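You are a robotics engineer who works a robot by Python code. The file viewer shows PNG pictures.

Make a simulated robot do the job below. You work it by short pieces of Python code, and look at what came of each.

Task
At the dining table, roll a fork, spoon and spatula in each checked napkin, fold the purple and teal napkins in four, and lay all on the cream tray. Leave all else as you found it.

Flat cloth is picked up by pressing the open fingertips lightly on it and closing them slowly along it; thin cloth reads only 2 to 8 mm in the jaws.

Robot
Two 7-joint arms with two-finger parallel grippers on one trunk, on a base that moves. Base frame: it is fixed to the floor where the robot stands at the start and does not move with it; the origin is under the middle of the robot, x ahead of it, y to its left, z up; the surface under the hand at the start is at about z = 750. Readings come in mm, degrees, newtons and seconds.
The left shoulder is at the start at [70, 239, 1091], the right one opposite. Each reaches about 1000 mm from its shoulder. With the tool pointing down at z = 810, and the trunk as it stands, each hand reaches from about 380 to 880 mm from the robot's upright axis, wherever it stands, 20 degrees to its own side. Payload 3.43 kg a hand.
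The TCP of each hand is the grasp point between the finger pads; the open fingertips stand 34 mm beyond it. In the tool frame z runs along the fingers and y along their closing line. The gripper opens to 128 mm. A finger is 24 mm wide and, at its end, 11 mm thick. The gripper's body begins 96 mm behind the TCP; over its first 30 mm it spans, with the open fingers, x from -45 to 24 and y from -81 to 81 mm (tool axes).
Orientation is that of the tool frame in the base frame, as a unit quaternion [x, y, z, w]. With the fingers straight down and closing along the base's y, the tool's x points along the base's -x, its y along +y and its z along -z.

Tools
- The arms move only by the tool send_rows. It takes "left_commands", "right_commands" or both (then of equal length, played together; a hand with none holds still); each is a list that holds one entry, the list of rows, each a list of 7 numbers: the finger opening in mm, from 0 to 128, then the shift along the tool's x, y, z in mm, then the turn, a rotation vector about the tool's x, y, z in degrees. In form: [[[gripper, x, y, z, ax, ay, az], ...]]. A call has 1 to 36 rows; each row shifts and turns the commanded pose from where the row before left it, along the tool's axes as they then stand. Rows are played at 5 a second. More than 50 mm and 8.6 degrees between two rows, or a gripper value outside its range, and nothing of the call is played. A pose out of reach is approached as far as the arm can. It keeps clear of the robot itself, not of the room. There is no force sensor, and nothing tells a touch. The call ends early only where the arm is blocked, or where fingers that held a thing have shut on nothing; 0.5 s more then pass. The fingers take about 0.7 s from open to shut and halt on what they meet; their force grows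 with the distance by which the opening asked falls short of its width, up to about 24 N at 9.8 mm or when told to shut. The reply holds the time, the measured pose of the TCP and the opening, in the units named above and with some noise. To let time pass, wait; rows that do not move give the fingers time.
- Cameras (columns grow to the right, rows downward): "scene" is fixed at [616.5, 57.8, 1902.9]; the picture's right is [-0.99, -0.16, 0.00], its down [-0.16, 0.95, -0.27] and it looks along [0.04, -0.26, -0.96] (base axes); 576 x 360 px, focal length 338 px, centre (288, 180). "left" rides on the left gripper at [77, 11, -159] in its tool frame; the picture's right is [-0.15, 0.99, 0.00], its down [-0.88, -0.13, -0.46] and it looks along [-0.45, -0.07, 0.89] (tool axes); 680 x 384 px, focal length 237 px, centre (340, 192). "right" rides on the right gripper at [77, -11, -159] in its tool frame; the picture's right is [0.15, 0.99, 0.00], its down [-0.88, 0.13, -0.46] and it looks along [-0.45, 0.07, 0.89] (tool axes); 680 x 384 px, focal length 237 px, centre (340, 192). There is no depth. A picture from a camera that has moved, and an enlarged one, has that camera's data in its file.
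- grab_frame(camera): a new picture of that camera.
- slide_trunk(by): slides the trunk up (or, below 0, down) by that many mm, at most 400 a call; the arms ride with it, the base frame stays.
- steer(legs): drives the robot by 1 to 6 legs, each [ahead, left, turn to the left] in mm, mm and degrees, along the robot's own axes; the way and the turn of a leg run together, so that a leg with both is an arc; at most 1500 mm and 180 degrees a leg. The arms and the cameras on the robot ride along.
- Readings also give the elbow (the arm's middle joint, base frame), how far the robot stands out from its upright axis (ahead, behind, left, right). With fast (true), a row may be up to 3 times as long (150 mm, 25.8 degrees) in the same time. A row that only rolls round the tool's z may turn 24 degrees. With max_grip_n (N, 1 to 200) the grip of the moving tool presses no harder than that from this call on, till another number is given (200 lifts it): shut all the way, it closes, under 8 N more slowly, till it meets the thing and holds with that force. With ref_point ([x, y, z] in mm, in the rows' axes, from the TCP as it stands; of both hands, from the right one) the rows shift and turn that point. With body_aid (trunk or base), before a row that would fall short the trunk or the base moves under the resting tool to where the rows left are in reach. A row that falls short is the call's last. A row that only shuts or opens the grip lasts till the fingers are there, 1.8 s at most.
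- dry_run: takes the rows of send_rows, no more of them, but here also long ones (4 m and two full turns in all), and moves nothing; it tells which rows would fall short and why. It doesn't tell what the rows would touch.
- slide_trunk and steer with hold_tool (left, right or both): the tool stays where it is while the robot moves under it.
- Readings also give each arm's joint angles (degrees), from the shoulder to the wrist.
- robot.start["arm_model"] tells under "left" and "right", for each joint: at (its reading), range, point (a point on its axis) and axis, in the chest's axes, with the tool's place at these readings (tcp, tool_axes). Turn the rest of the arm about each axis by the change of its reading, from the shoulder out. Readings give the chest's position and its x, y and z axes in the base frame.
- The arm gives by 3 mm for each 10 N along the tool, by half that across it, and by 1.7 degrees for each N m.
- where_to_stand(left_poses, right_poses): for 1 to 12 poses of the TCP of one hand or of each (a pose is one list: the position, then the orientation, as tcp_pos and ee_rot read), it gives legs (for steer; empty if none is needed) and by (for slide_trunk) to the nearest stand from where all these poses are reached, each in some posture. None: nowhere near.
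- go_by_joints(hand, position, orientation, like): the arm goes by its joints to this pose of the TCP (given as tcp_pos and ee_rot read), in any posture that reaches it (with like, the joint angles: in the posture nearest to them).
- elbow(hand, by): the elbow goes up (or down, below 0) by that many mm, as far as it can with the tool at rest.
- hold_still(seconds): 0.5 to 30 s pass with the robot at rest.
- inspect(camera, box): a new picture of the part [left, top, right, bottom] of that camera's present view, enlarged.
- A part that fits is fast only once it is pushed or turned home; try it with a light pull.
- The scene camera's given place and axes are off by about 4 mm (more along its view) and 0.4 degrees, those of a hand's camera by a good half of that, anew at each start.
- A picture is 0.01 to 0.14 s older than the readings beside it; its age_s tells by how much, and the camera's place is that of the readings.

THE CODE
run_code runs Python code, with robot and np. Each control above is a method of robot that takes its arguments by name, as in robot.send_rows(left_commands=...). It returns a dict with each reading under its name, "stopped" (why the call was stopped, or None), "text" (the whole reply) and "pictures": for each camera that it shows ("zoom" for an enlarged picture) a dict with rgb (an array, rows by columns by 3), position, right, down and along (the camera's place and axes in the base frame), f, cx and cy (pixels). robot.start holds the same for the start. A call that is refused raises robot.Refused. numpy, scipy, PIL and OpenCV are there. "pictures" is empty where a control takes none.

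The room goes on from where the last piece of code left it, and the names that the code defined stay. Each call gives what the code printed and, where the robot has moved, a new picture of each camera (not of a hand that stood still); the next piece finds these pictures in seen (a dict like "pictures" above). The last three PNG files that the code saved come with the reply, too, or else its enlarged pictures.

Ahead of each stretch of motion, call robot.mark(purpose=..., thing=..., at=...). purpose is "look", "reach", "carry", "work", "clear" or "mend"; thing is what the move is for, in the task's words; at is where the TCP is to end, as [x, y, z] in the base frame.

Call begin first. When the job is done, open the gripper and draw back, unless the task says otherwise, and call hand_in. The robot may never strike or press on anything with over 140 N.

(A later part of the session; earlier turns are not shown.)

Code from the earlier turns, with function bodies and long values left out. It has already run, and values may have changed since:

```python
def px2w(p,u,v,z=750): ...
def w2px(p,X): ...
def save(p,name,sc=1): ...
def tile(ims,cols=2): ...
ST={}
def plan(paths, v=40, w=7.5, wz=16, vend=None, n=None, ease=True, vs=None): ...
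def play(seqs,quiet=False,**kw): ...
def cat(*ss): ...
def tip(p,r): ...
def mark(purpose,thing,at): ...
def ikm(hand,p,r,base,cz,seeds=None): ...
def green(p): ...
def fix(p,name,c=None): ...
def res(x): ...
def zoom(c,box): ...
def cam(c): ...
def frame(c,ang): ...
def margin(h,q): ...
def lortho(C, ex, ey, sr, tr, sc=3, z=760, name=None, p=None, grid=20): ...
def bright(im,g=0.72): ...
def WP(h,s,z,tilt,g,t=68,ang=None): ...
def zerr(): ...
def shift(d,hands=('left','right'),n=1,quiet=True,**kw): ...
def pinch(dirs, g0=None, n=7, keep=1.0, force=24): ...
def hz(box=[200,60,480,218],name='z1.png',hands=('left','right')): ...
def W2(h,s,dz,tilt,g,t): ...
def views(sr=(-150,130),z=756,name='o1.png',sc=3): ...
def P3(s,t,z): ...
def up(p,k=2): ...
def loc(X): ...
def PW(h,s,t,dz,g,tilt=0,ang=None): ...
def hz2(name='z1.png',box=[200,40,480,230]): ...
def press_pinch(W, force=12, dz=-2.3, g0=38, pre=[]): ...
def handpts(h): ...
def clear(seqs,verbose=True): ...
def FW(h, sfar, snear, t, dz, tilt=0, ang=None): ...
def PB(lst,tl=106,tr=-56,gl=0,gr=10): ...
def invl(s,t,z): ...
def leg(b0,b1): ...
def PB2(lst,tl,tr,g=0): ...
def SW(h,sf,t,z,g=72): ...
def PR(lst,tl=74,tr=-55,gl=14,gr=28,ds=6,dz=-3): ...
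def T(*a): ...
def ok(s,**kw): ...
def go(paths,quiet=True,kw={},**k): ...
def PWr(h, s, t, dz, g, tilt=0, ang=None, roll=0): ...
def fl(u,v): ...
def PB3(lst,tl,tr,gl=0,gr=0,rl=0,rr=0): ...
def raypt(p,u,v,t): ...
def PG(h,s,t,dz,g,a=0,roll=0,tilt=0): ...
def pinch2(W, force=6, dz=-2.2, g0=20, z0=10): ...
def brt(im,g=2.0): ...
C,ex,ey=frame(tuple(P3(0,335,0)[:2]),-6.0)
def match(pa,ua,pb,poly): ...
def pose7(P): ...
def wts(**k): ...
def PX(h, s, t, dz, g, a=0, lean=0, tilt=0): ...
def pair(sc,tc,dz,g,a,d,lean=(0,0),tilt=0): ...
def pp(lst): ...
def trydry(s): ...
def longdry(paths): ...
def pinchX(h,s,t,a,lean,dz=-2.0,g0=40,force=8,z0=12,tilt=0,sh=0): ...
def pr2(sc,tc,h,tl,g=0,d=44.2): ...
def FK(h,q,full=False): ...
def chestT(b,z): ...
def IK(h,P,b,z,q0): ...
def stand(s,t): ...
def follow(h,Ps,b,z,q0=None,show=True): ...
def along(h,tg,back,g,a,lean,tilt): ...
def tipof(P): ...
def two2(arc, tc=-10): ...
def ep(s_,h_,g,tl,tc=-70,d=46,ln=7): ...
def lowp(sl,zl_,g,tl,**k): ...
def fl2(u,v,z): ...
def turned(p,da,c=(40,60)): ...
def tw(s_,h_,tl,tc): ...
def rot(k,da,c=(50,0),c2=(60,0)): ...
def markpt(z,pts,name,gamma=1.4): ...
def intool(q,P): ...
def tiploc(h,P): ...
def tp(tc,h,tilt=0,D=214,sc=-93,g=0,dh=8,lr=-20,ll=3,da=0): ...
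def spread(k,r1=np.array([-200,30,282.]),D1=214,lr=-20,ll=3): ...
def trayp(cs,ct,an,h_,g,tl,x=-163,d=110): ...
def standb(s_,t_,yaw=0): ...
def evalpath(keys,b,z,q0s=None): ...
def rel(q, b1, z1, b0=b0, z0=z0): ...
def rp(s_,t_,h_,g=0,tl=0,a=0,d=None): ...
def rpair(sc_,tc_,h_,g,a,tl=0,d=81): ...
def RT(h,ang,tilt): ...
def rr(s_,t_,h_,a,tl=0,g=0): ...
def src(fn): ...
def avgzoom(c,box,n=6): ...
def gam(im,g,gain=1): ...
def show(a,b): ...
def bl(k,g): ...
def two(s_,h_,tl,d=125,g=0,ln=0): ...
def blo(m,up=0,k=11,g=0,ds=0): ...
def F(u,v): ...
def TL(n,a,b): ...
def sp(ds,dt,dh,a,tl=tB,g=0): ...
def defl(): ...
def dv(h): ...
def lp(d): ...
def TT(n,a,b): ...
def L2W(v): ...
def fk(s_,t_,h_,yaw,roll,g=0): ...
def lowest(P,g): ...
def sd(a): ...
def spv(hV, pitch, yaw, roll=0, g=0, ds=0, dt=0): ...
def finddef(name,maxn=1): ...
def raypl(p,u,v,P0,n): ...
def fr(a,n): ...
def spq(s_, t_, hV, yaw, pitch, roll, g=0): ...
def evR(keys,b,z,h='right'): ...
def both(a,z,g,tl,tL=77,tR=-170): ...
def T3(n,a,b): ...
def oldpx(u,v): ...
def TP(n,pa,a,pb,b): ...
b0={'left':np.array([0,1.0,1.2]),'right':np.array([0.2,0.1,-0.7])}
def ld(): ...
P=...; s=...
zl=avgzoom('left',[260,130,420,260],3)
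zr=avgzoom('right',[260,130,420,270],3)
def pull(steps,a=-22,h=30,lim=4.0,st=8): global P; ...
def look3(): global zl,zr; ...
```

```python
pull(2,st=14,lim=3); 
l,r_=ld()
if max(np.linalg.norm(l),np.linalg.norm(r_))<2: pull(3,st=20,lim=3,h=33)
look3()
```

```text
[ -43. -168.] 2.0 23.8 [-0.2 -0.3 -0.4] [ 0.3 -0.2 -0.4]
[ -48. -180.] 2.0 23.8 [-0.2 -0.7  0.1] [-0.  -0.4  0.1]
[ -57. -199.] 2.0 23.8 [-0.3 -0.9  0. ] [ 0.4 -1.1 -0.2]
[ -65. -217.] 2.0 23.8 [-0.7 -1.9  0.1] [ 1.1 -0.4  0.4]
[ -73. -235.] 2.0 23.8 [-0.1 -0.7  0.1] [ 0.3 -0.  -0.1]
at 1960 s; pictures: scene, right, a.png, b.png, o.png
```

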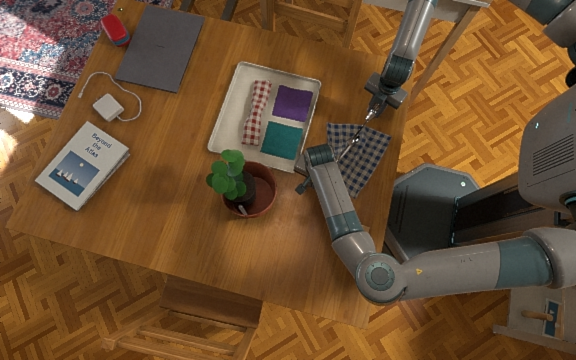

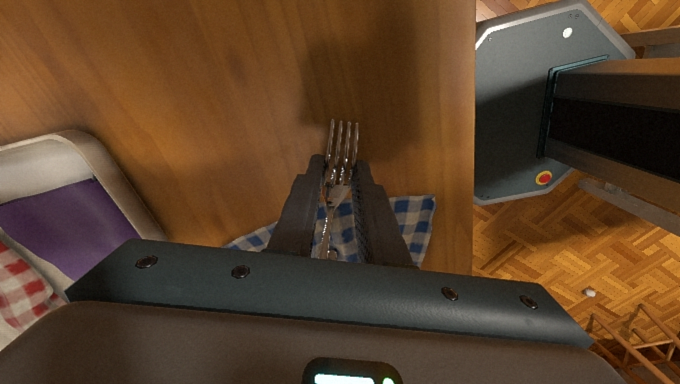

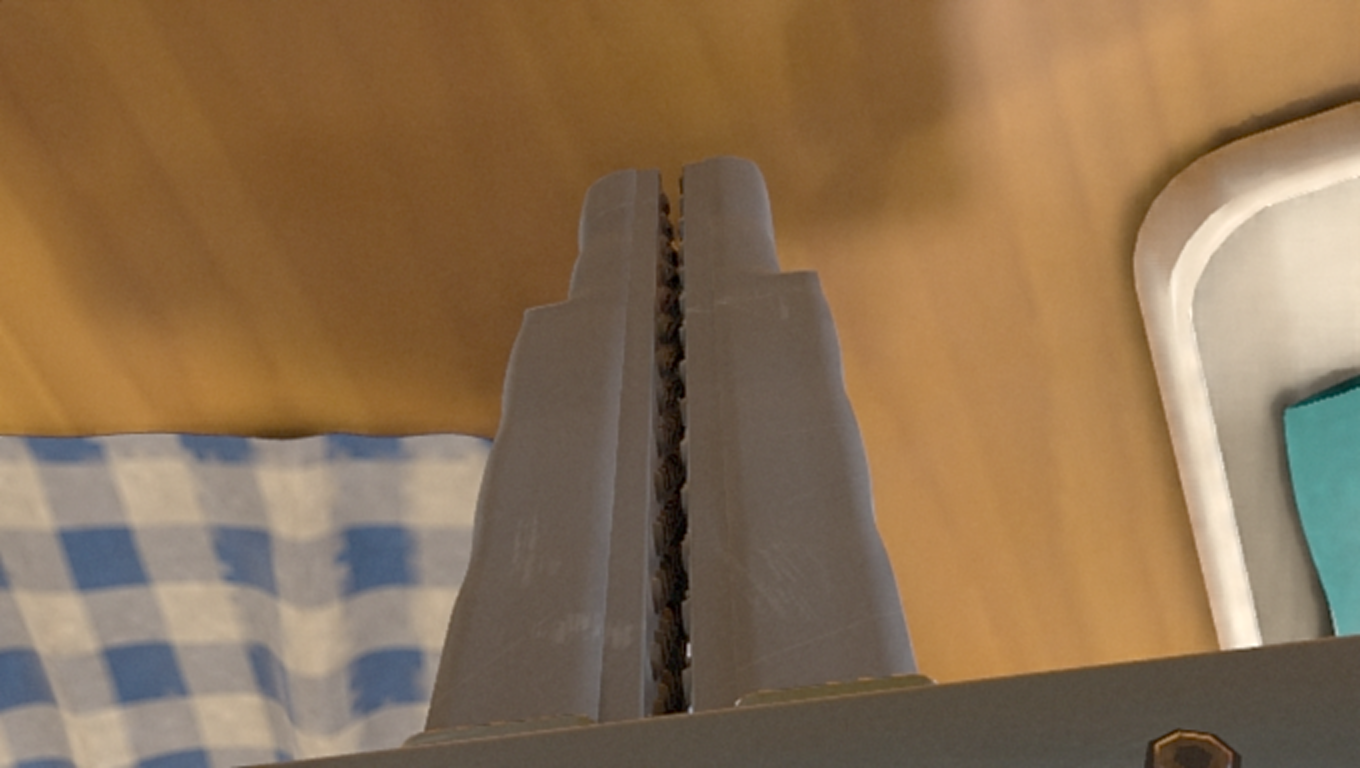

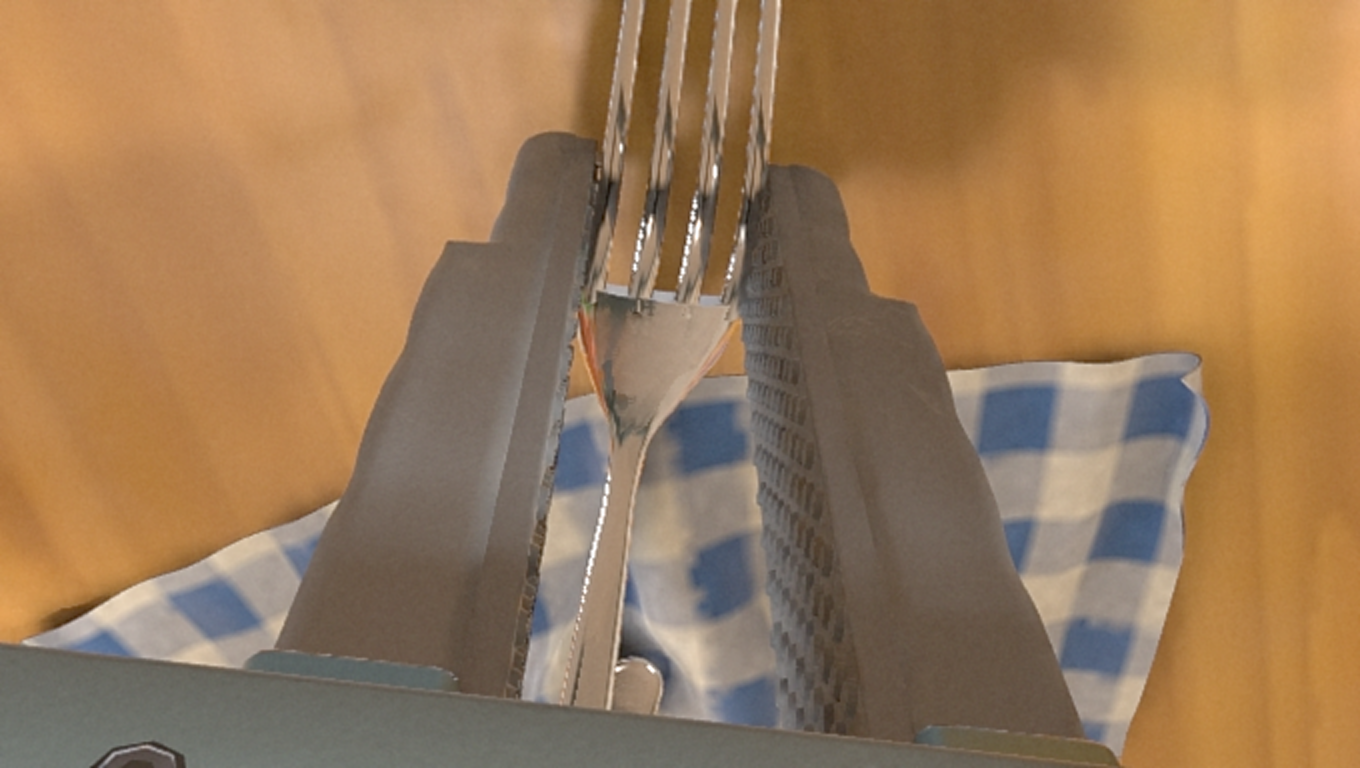

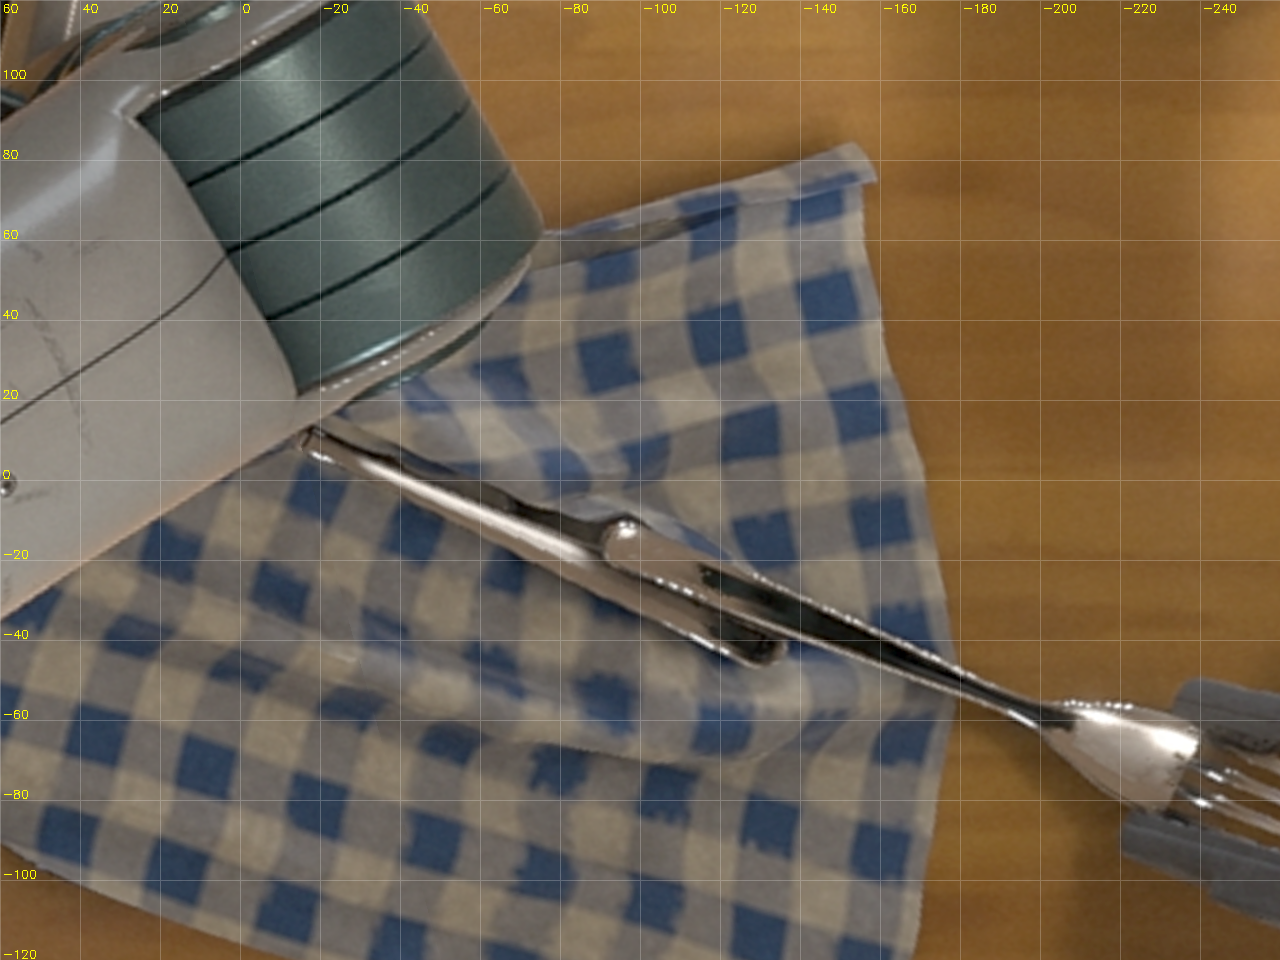

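```python
lortho(C,ex,ey,(-220,180),(-460,120),sc=2,z=752,name='o.png')
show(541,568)
```

```text
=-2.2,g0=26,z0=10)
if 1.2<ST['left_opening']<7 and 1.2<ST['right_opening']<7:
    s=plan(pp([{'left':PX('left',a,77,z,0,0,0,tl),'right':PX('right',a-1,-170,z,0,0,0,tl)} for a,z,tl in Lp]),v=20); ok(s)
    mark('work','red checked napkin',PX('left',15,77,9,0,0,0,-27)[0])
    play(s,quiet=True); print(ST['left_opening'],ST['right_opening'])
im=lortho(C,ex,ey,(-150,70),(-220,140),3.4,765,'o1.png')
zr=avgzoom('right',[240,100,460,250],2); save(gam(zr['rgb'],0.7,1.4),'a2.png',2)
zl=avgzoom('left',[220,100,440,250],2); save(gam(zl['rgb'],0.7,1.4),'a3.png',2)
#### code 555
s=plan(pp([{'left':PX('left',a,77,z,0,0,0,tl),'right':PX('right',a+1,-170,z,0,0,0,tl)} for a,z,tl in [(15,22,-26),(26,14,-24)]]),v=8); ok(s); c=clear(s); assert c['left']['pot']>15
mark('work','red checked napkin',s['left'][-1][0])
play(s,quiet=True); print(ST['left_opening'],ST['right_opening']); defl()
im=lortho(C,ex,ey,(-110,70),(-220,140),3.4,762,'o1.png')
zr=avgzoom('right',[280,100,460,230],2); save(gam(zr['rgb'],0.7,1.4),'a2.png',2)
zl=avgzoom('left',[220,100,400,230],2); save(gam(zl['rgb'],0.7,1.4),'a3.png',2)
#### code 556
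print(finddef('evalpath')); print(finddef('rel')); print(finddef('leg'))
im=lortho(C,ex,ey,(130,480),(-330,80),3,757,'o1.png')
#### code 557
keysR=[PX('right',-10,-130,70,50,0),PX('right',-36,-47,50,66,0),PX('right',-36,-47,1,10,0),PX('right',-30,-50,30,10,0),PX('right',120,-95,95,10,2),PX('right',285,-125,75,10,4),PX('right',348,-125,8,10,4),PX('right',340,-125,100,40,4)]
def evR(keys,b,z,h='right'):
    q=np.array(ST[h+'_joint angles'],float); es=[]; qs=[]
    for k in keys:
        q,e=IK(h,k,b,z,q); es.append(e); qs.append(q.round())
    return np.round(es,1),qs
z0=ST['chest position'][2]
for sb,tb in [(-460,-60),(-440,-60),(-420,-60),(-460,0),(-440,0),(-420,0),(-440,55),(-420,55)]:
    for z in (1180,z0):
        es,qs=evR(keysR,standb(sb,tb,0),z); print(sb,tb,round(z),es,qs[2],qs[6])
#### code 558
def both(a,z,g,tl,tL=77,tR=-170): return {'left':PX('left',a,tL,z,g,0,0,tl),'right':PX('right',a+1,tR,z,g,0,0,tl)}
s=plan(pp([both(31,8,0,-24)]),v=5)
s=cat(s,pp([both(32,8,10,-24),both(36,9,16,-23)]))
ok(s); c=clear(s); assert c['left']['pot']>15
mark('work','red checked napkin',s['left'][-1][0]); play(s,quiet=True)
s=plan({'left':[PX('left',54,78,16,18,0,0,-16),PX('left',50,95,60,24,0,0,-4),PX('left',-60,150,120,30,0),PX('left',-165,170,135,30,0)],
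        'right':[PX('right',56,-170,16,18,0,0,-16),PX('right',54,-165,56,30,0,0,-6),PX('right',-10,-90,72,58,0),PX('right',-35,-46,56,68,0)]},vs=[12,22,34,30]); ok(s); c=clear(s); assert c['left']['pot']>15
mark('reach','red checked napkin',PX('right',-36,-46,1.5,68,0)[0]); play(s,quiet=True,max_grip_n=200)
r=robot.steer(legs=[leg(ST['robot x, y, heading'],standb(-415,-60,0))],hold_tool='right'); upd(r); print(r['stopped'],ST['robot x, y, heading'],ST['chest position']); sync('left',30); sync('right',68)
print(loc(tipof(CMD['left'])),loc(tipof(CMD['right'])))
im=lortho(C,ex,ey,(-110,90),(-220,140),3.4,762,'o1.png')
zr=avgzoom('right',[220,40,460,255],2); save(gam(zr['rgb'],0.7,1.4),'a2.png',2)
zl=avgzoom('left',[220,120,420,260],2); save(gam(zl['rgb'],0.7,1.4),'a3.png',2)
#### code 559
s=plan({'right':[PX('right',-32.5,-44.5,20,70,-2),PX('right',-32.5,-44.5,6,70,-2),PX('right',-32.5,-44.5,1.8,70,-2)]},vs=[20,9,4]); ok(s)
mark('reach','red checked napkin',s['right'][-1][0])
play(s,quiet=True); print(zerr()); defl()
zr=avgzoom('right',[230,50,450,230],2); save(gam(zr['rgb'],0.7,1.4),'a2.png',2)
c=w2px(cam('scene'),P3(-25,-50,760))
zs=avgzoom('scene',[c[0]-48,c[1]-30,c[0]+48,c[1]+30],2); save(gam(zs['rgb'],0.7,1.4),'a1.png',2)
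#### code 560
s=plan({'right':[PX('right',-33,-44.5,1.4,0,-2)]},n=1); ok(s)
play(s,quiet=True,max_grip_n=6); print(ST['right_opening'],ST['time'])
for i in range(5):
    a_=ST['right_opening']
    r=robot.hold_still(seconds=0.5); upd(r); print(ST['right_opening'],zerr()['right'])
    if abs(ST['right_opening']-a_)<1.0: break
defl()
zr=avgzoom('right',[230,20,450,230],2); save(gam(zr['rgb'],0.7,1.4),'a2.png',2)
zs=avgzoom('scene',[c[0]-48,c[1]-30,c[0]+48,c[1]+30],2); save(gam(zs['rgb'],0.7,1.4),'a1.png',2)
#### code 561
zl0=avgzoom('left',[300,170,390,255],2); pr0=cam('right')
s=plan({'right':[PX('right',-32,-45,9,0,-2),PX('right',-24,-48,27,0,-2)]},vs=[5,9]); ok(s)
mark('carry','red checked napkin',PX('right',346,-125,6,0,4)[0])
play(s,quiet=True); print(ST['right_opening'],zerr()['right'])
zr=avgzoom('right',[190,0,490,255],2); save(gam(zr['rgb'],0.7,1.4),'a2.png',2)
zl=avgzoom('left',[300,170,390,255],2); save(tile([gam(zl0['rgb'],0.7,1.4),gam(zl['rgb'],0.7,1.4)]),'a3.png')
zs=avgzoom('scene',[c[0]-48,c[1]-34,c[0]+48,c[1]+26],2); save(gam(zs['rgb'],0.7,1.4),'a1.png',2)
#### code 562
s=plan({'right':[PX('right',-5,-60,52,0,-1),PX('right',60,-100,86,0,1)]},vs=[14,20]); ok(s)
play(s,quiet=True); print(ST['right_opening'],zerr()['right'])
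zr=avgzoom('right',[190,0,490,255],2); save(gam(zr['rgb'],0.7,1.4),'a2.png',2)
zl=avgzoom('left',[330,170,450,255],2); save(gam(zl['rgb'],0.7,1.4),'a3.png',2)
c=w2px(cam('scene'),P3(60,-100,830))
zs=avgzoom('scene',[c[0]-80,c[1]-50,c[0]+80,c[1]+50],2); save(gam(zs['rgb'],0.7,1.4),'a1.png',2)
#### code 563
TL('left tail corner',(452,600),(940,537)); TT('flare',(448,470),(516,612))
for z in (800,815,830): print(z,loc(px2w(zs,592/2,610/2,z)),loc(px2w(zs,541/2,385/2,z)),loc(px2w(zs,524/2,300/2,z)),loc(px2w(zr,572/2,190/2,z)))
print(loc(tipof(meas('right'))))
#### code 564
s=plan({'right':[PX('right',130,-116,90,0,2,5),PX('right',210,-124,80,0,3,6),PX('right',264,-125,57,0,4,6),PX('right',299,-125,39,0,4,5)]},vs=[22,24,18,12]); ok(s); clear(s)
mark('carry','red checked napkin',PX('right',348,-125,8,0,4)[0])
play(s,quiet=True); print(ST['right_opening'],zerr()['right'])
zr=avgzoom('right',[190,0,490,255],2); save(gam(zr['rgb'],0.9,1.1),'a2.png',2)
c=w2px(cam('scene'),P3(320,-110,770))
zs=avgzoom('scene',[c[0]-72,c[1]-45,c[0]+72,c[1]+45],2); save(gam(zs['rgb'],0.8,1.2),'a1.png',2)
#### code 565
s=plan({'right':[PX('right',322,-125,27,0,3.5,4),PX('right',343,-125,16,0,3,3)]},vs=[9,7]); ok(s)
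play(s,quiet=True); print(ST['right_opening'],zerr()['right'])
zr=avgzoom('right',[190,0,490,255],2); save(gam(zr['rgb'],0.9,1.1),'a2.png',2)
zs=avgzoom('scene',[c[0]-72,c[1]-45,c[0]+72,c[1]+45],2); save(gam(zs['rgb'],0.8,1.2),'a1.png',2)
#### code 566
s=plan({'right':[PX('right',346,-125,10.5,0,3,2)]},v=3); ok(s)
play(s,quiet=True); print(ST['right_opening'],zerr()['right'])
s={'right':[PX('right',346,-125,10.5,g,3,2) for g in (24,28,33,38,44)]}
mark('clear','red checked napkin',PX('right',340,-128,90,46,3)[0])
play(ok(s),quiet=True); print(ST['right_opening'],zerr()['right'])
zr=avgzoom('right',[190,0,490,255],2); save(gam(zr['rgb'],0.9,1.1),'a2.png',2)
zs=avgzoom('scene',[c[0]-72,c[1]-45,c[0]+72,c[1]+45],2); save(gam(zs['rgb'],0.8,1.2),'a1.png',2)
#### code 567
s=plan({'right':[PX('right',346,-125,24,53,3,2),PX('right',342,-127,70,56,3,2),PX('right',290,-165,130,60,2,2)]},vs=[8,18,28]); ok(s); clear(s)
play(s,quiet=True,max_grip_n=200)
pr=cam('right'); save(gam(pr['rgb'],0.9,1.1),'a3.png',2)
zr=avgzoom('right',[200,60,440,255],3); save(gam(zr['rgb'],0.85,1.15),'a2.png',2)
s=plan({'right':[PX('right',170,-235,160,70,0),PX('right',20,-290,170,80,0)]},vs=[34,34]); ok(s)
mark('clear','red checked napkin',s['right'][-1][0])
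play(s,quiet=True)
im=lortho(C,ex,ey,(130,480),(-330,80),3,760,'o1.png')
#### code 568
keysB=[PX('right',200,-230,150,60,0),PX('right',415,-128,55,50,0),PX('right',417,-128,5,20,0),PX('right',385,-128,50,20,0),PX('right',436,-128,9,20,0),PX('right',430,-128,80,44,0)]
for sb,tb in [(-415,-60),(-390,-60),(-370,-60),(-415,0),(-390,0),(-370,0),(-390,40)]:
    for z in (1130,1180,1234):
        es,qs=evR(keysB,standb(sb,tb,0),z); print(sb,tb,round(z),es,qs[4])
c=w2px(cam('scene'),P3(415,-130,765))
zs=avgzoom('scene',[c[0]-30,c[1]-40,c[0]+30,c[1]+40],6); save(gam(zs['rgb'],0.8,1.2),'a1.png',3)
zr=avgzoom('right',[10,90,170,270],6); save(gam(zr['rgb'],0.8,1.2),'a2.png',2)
at 1960 s; pictures: o.png
```

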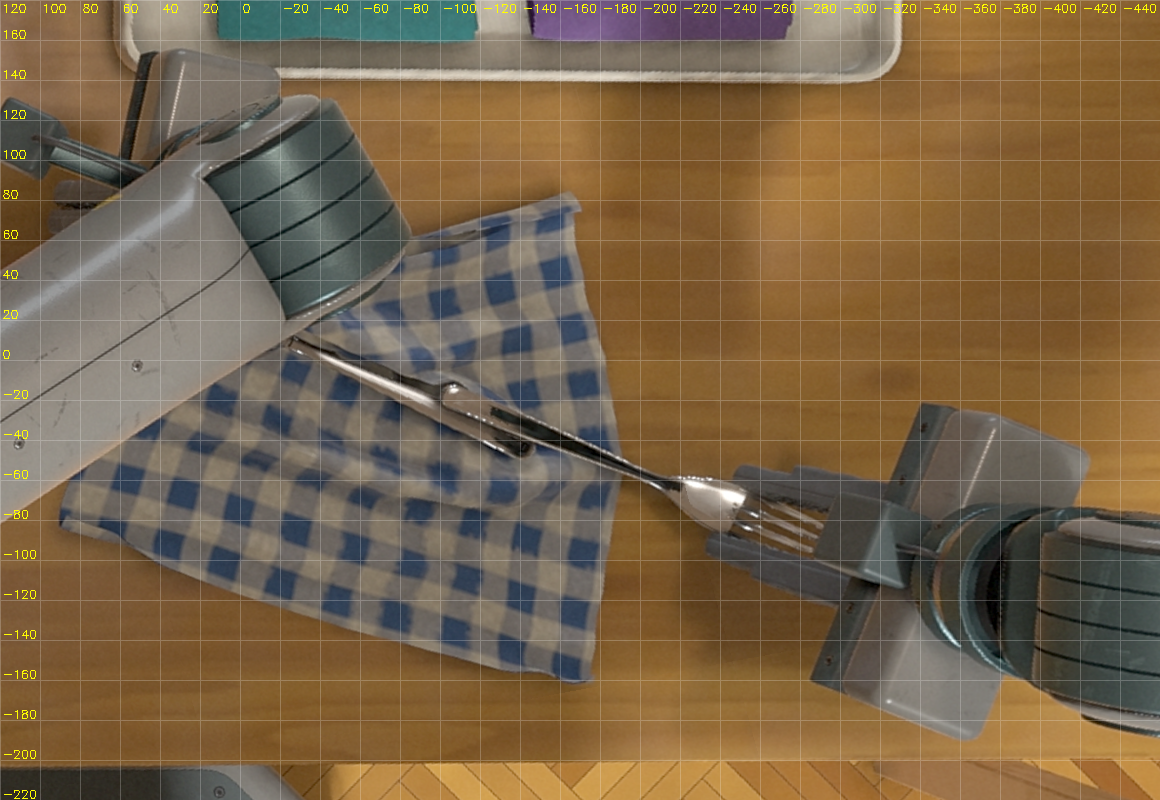

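```python
sc_=cam('scene'); print(loc(px2w(sc_,414,63,750)),loc(px2w(sc_,300,43,750)))
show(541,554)
s=plan({'right':[PX('right',-88,-290,36,0,-14),PX('right',-92,-372,22,0,-2),PX('right',-92,-378,7,0,0)]},vs=[20,22,8]); ok(s)
```

```text
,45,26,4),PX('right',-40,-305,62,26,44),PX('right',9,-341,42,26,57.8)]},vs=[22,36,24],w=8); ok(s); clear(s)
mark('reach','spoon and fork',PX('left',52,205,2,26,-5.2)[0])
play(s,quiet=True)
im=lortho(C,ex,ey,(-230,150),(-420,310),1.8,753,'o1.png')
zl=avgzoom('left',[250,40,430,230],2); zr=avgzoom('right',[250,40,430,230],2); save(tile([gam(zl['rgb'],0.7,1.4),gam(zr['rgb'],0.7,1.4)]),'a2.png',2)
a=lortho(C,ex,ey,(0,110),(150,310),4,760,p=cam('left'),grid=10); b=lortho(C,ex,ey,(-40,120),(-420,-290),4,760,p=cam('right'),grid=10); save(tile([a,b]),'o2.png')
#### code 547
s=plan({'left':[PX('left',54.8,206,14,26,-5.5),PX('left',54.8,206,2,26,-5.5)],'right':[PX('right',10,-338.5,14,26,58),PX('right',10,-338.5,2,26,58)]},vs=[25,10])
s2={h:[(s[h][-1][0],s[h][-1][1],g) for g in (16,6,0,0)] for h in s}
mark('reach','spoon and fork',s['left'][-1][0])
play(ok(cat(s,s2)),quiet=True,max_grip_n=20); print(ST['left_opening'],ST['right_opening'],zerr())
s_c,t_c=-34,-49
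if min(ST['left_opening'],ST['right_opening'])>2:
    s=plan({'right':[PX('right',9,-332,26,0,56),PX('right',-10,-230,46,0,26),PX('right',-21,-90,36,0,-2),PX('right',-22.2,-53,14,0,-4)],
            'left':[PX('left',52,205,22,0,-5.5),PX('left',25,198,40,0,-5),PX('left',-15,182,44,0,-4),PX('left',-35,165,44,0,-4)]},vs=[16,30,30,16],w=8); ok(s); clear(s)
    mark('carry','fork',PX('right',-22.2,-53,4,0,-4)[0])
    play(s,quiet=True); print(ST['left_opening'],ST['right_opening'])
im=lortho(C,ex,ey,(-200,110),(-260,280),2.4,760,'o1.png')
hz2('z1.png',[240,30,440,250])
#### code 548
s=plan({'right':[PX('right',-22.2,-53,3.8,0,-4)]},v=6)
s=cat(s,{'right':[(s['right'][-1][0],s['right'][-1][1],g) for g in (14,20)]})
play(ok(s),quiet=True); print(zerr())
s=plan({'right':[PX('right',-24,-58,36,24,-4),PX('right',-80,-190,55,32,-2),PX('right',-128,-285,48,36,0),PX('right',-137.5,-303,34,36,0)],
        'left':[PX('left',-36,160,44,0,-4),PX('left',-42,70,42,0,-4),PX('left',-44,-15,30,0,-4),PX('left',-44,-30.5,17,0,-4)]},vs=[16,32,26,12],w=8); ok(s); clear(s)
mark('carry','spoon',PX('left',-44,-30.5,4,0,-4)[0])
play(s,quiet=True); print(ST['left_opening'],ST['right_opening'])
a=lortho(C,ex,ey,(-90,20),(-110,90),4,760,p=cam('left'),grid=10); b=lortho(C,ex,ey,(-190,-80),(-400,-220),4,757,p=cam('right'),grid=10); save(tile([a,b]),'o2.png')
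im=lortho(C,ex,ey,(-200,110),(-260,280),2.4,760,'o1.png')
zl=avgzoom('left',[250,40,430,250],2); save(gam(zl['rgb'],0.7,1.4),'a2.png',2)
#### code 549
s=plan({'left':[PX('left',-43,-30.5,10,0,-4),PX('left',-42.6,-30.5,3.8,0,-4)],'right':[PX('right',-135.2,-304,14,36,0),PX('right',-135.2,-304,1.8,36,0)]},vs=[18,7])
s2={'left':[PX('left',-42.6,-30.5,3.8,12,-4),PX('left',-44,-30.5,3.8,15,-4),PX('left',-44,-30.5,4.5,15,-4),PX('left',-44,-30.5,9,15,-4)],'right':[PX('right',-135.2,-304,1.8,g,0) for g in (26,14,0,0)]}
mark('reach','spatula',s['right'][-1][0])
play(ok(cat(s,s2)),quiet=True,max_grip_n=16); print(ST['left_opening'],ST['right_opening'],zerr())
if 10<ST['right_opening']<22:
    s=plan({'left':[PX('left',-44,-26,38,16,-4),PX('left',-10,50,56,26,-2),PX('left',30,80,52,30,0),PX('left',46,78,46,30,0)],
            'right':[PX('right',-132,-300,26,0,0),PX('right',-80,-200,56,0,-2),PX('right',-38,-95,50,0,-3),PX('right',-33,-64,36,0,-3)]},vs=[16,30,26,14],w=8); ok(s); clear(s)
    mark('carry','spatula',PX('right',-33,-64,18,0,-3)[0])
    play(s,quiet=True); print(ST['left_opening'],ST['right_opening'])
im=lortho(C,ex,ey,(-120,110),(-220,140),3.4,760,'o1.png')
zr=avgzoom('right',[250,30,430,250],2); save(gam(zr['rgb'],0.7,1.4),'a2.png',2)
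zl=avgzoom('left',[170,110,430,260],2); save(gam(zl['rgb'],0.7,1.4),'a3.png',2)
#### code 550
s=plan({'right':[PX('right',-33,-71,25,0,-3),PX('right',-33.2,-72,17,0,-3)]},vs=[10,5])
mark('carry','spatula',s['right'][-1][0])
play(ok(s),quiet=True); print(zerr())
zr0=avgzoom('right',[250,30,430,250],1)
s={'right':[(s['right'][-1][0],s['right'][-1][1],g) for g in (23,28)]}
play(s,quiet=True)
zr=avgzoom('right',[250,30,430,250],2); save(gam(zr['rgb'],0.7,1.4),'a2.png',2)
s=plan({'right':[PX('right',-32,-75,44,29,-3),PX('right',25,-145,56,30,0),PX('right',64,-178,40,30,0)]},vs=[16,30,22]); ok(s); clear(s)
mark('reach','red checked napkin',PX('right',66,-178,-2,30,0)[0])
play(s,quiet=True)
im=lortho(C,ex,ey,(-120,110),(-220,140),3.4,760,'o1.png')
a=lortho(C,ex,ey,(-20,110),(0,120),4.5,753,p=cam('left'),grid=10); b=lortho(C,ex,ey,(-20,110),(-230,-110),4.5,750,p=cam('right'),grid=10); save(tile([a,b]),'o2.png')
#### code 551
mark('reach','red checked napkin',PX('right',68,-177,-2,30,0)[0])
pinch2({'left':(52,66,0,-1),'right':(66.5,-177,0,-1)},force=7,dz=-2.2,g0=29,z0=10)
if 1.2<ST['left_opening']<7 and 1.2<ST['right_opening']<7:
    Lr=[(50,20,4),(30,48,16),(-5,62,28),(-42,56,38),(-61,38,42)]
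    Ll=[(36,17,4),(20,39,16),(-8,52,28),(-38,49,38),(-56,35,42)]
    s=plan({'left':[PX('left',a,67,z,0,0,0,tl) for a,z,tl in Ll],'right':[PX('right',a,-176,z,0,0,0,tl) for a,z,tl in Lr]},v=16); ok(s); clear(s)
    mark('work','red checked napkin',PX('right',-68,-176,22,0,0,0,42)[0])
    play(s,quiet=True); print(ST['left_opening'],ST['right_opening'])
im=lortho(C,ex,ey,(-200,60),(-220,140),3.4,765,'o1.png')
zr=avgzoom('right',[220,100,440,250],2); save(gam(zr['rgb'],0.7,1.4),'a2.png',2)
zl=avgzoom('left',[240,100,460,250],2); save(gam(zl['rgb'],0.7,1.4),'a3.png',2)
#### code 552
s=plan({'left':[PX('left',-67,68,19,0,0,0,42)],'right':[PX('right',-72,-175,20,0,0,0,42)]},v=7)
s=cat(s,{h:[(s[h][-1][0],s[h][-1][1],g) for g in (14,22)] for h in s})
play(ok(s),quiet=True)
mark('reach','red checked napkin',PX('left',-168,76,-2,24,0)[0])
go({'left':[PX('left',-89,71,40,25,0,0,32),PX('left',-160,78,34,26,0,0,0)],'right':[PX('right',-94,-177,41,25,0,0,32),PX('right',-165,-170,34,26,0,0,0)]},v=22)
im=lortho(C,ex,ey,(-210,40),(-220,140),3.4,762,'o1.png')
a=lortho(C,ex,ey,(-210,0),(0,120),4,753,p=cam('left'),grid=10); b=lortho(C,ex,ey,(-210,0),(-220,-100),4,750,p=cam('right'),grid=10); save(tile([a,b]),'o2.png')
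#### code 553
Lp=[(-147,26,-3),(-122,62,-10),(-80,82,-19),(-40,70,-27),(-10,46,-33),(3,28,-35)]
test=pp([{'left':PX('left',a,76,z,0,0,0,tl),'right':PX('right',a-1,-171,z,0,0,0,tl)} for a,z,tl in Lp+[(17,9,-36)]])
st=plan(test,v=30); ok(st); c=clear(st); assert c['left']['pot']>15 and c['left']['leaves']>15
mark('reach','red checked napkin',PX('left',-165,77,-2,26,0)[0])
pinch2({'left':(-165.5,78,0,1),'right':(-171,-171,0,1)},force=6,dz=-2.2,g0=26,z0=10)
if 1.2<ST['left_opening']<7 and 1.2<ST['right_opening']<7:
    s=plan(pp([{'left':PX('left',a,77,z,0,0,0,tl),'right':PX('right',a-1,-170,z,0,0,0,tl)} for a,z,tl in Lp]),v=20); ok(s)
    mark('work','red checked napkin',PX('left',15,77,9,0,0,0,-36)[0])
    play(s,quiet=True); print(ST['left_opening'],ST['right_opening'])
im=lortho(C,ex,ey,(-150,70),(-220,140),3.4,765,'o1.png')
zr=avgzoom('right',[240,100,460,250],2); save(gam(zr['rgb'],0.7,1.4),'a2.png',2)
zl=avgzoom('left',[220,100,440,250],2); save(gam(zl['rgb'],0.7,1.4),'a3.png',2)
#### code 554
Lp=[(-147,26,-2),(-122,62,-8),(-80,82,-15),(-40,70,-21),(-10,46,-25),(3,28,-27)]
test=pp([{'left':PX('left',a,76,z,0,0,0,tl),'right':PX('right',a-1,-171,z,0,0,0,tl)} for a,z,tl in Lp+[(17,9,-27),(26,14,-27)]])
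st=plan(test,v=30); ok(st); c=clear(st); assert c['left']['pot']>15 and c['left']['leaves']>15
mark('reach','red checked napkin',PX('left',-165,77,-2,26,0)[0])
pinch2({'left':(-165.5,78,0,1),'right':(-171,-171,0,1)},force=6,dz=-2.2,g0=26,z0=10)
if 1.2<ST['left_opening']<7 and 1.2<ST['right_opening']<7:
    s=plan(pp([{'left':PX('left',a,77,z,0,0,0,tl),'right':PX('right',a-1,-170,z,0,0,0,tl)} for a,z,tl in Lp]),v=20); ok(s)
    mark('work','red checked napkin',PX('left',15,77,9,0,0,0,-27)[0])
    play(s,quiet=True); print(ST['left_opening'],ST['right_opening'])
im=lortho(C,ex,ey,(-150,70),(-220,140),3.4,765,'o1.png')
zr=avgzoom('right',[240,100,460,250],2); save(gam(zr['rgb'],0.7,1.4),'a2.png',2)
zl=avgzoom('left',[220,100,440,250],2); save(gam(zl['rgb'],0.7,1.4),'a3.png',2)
at 1960 s; pictures: scene
```

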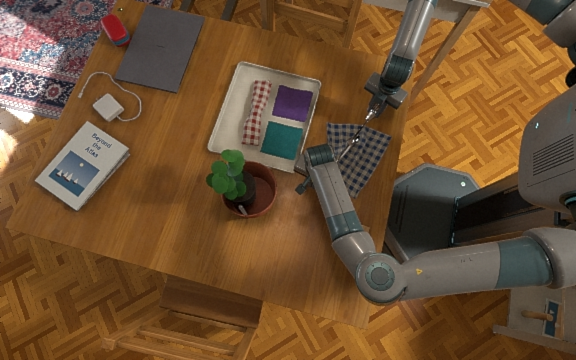

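```python
e1,e2=loc(px2w(sc_,414,63,750)),loc(px2w(sc_,300,43,750)); print(e1,e2)
assert e1[1]<-450
s=plan({'right':[PX('right',-88,-290,36,0,-14),PX('right',-92,-368,22,0,-2),PX('right',-92,-374,7.5,0,0)]},vs=[20,22,6]); ok(s)
mark('mend','fork',s['right'][-1][0])
play(s,quiet=True); print(ST['right_opening'],zerr())
s={'right':[PX('right',-92,-374,7.5,g,0) for g in (29,34)]}
play(s,quiet=True)
zr=avgzoom('right',[260,100,420,270],2); save(gam(zr['rgb'],0.7,1.4),'b.png',2)
s=plan({'right':[PX('right',-91,-372,34,34,0),PX('right',-60,-220,56,28,-14),PX('right',-25,-92,44,22,-24)]},vs=[14,34,24]); ok(s); clear(s)
mark('mend','spoon',PX('right',-25,-92,4,22,-24)[0])
play(s,quiet=True)
zr=avgzoom('right',[260,100,420,270],3); save(gam(zr['rgb'],0.7,1.4),'a.png',2)
a=lortho(C,ex,ey,(-80,50),(-160,-10),5,757,p=cam('right'),grid=10); b=lortho(C,ex,ey,(-150,-20),(-430,-200),3,757,grid=20); save(tile([a,b]),'o.png')
```

```text
[-189.2 -505.2    0. ] [ 266.8 -476.2    0. ]
23.8 {'left': (np.float64(785.0), np.float64(1.5)), 'right': (np.float64(755.1), np.float64(-0.6))}
{'right': {'pot': 260, 'leaves': 288, 'body_z': 144}}
at 1967 s; pictures: scene, right, b.png, a.png, o.png
```

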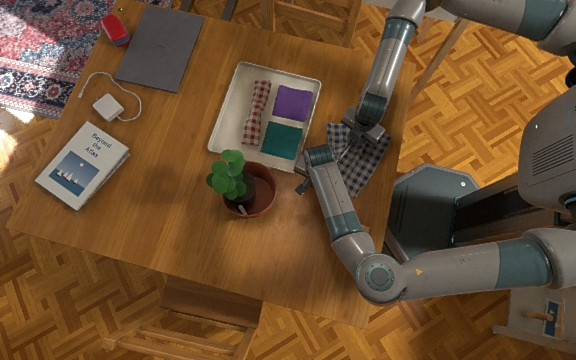

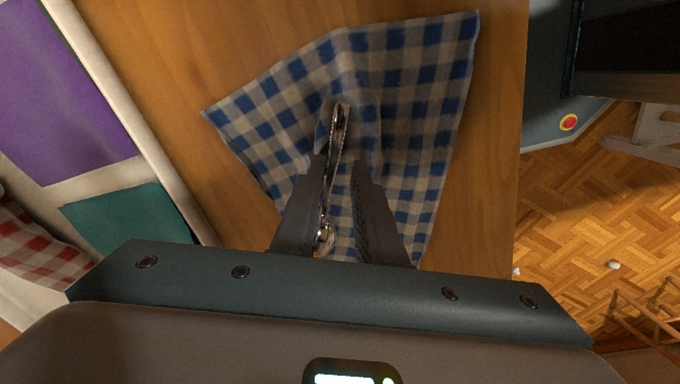

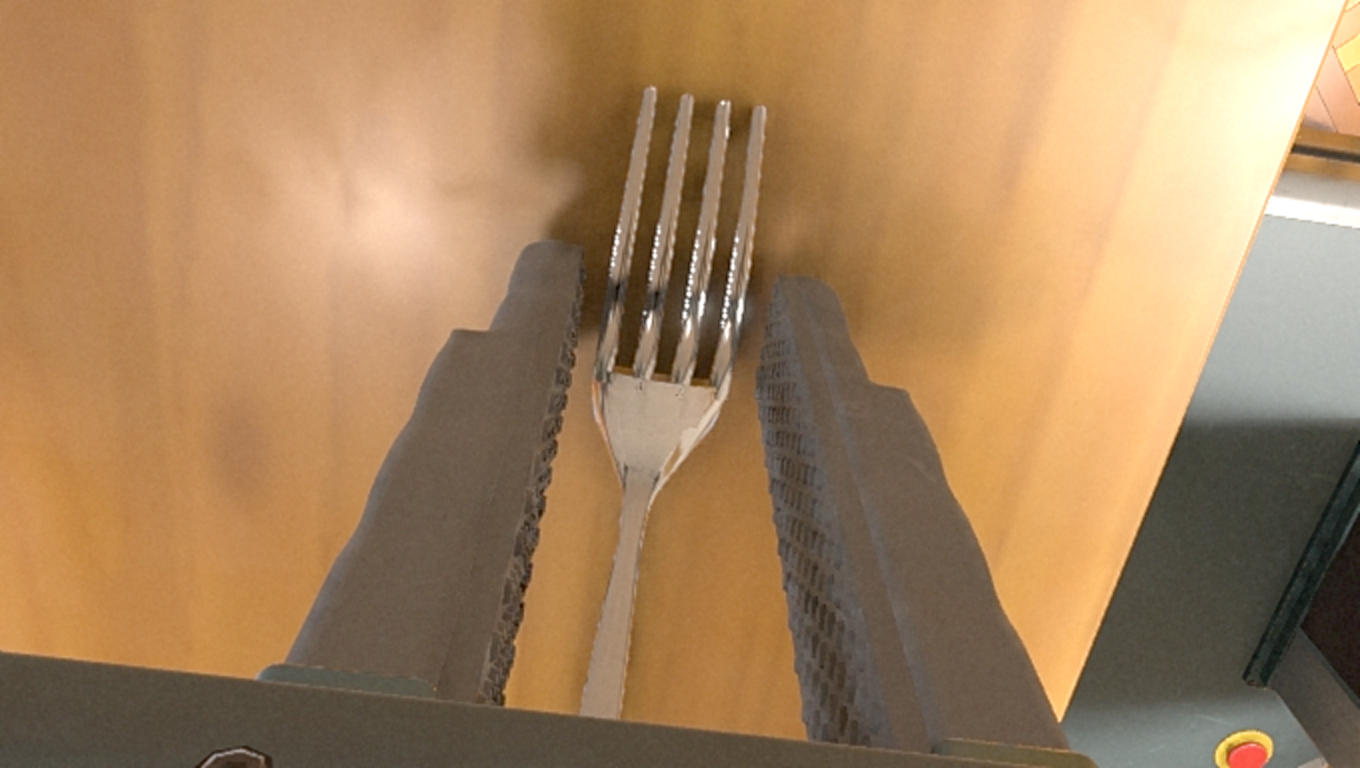

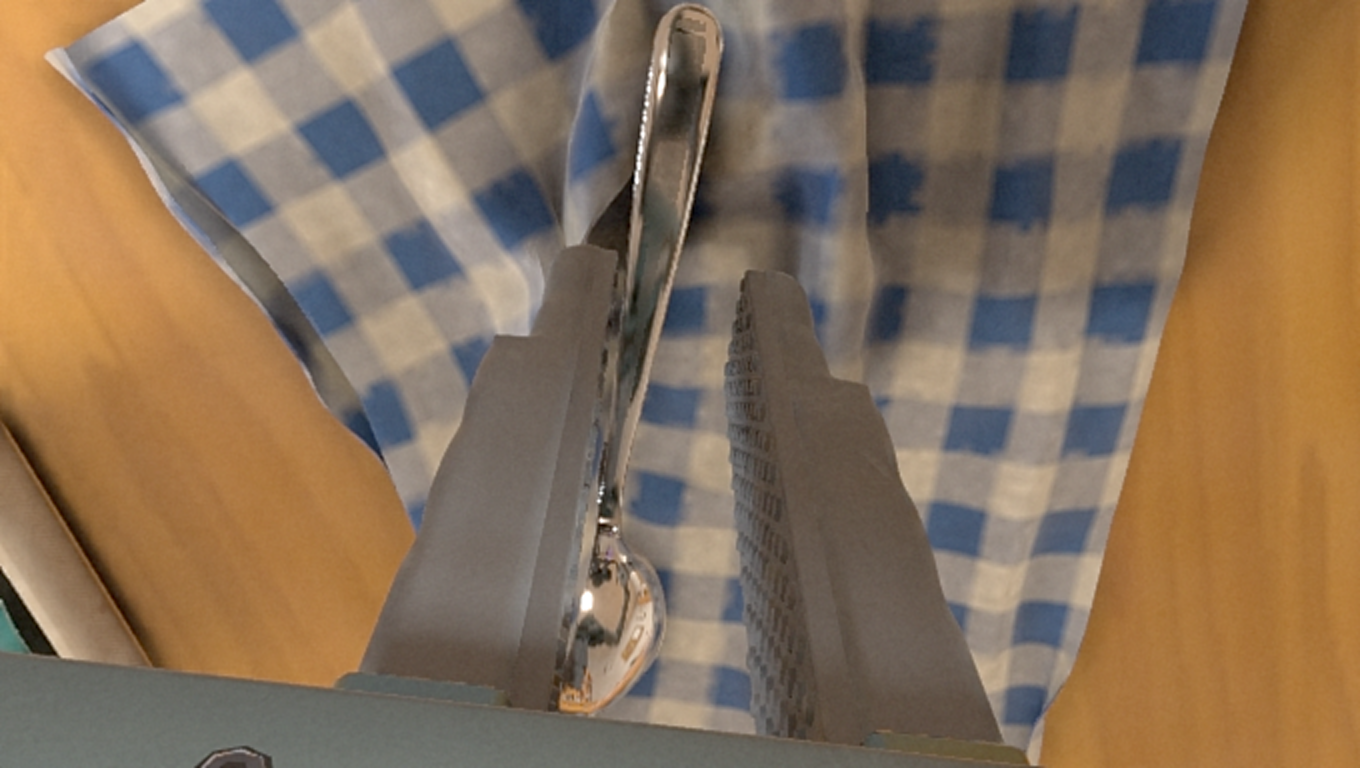

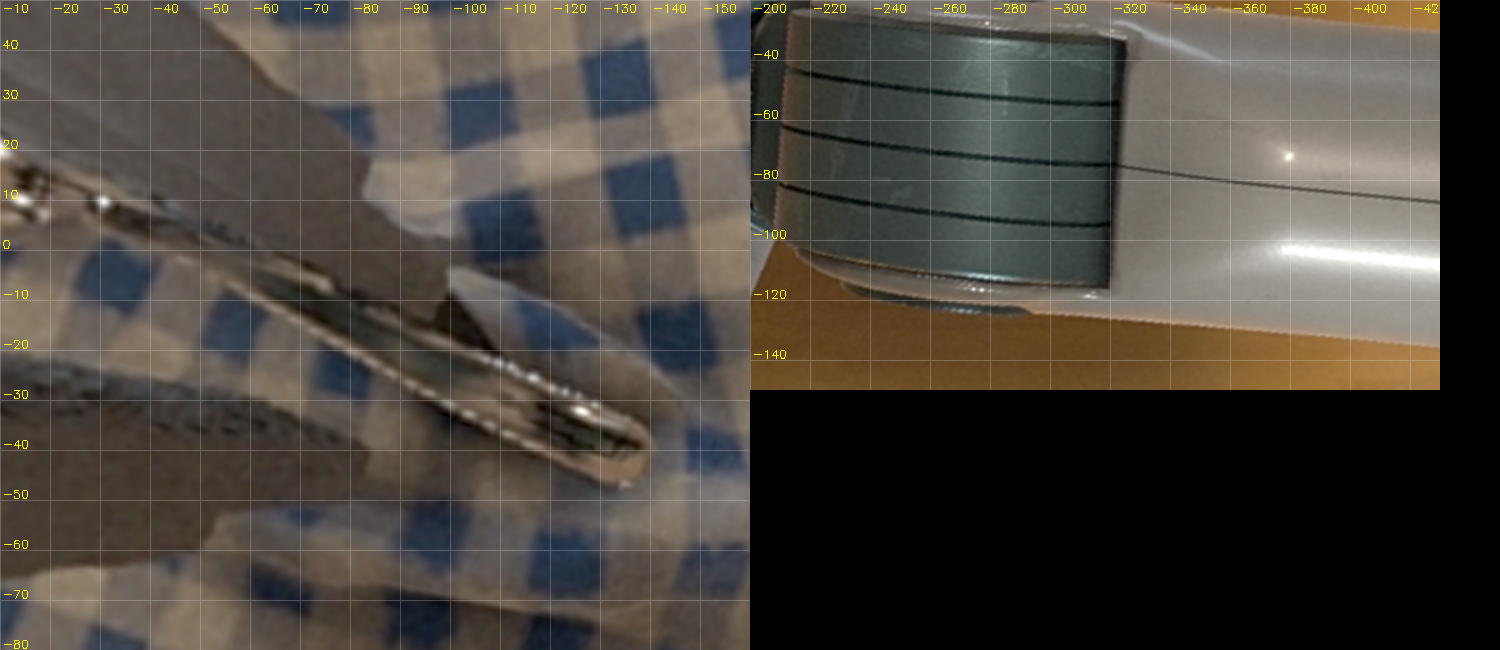

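```python
zr=avgzoom('right',[270,90,420,265],4); save(gam(zr['rgb'],0.7,1.4),'a.png',2)
c=w2px(cam('scene'),P3(0,-50,760))
zs=avgzoom('scene',[c[0]-40,c[1]-30,c[0]+40,c[1]+30],4); save(gam(zs['rgb'],0.7,1.4),'b.png',2)
zb=avgzoom('right',[300,210,360,265],5); save(gam(zb['rgb'],0.7,1.4),'c.png',2)
```

```text
at 1967 s; pictures: a.png, b.png, c.png
```

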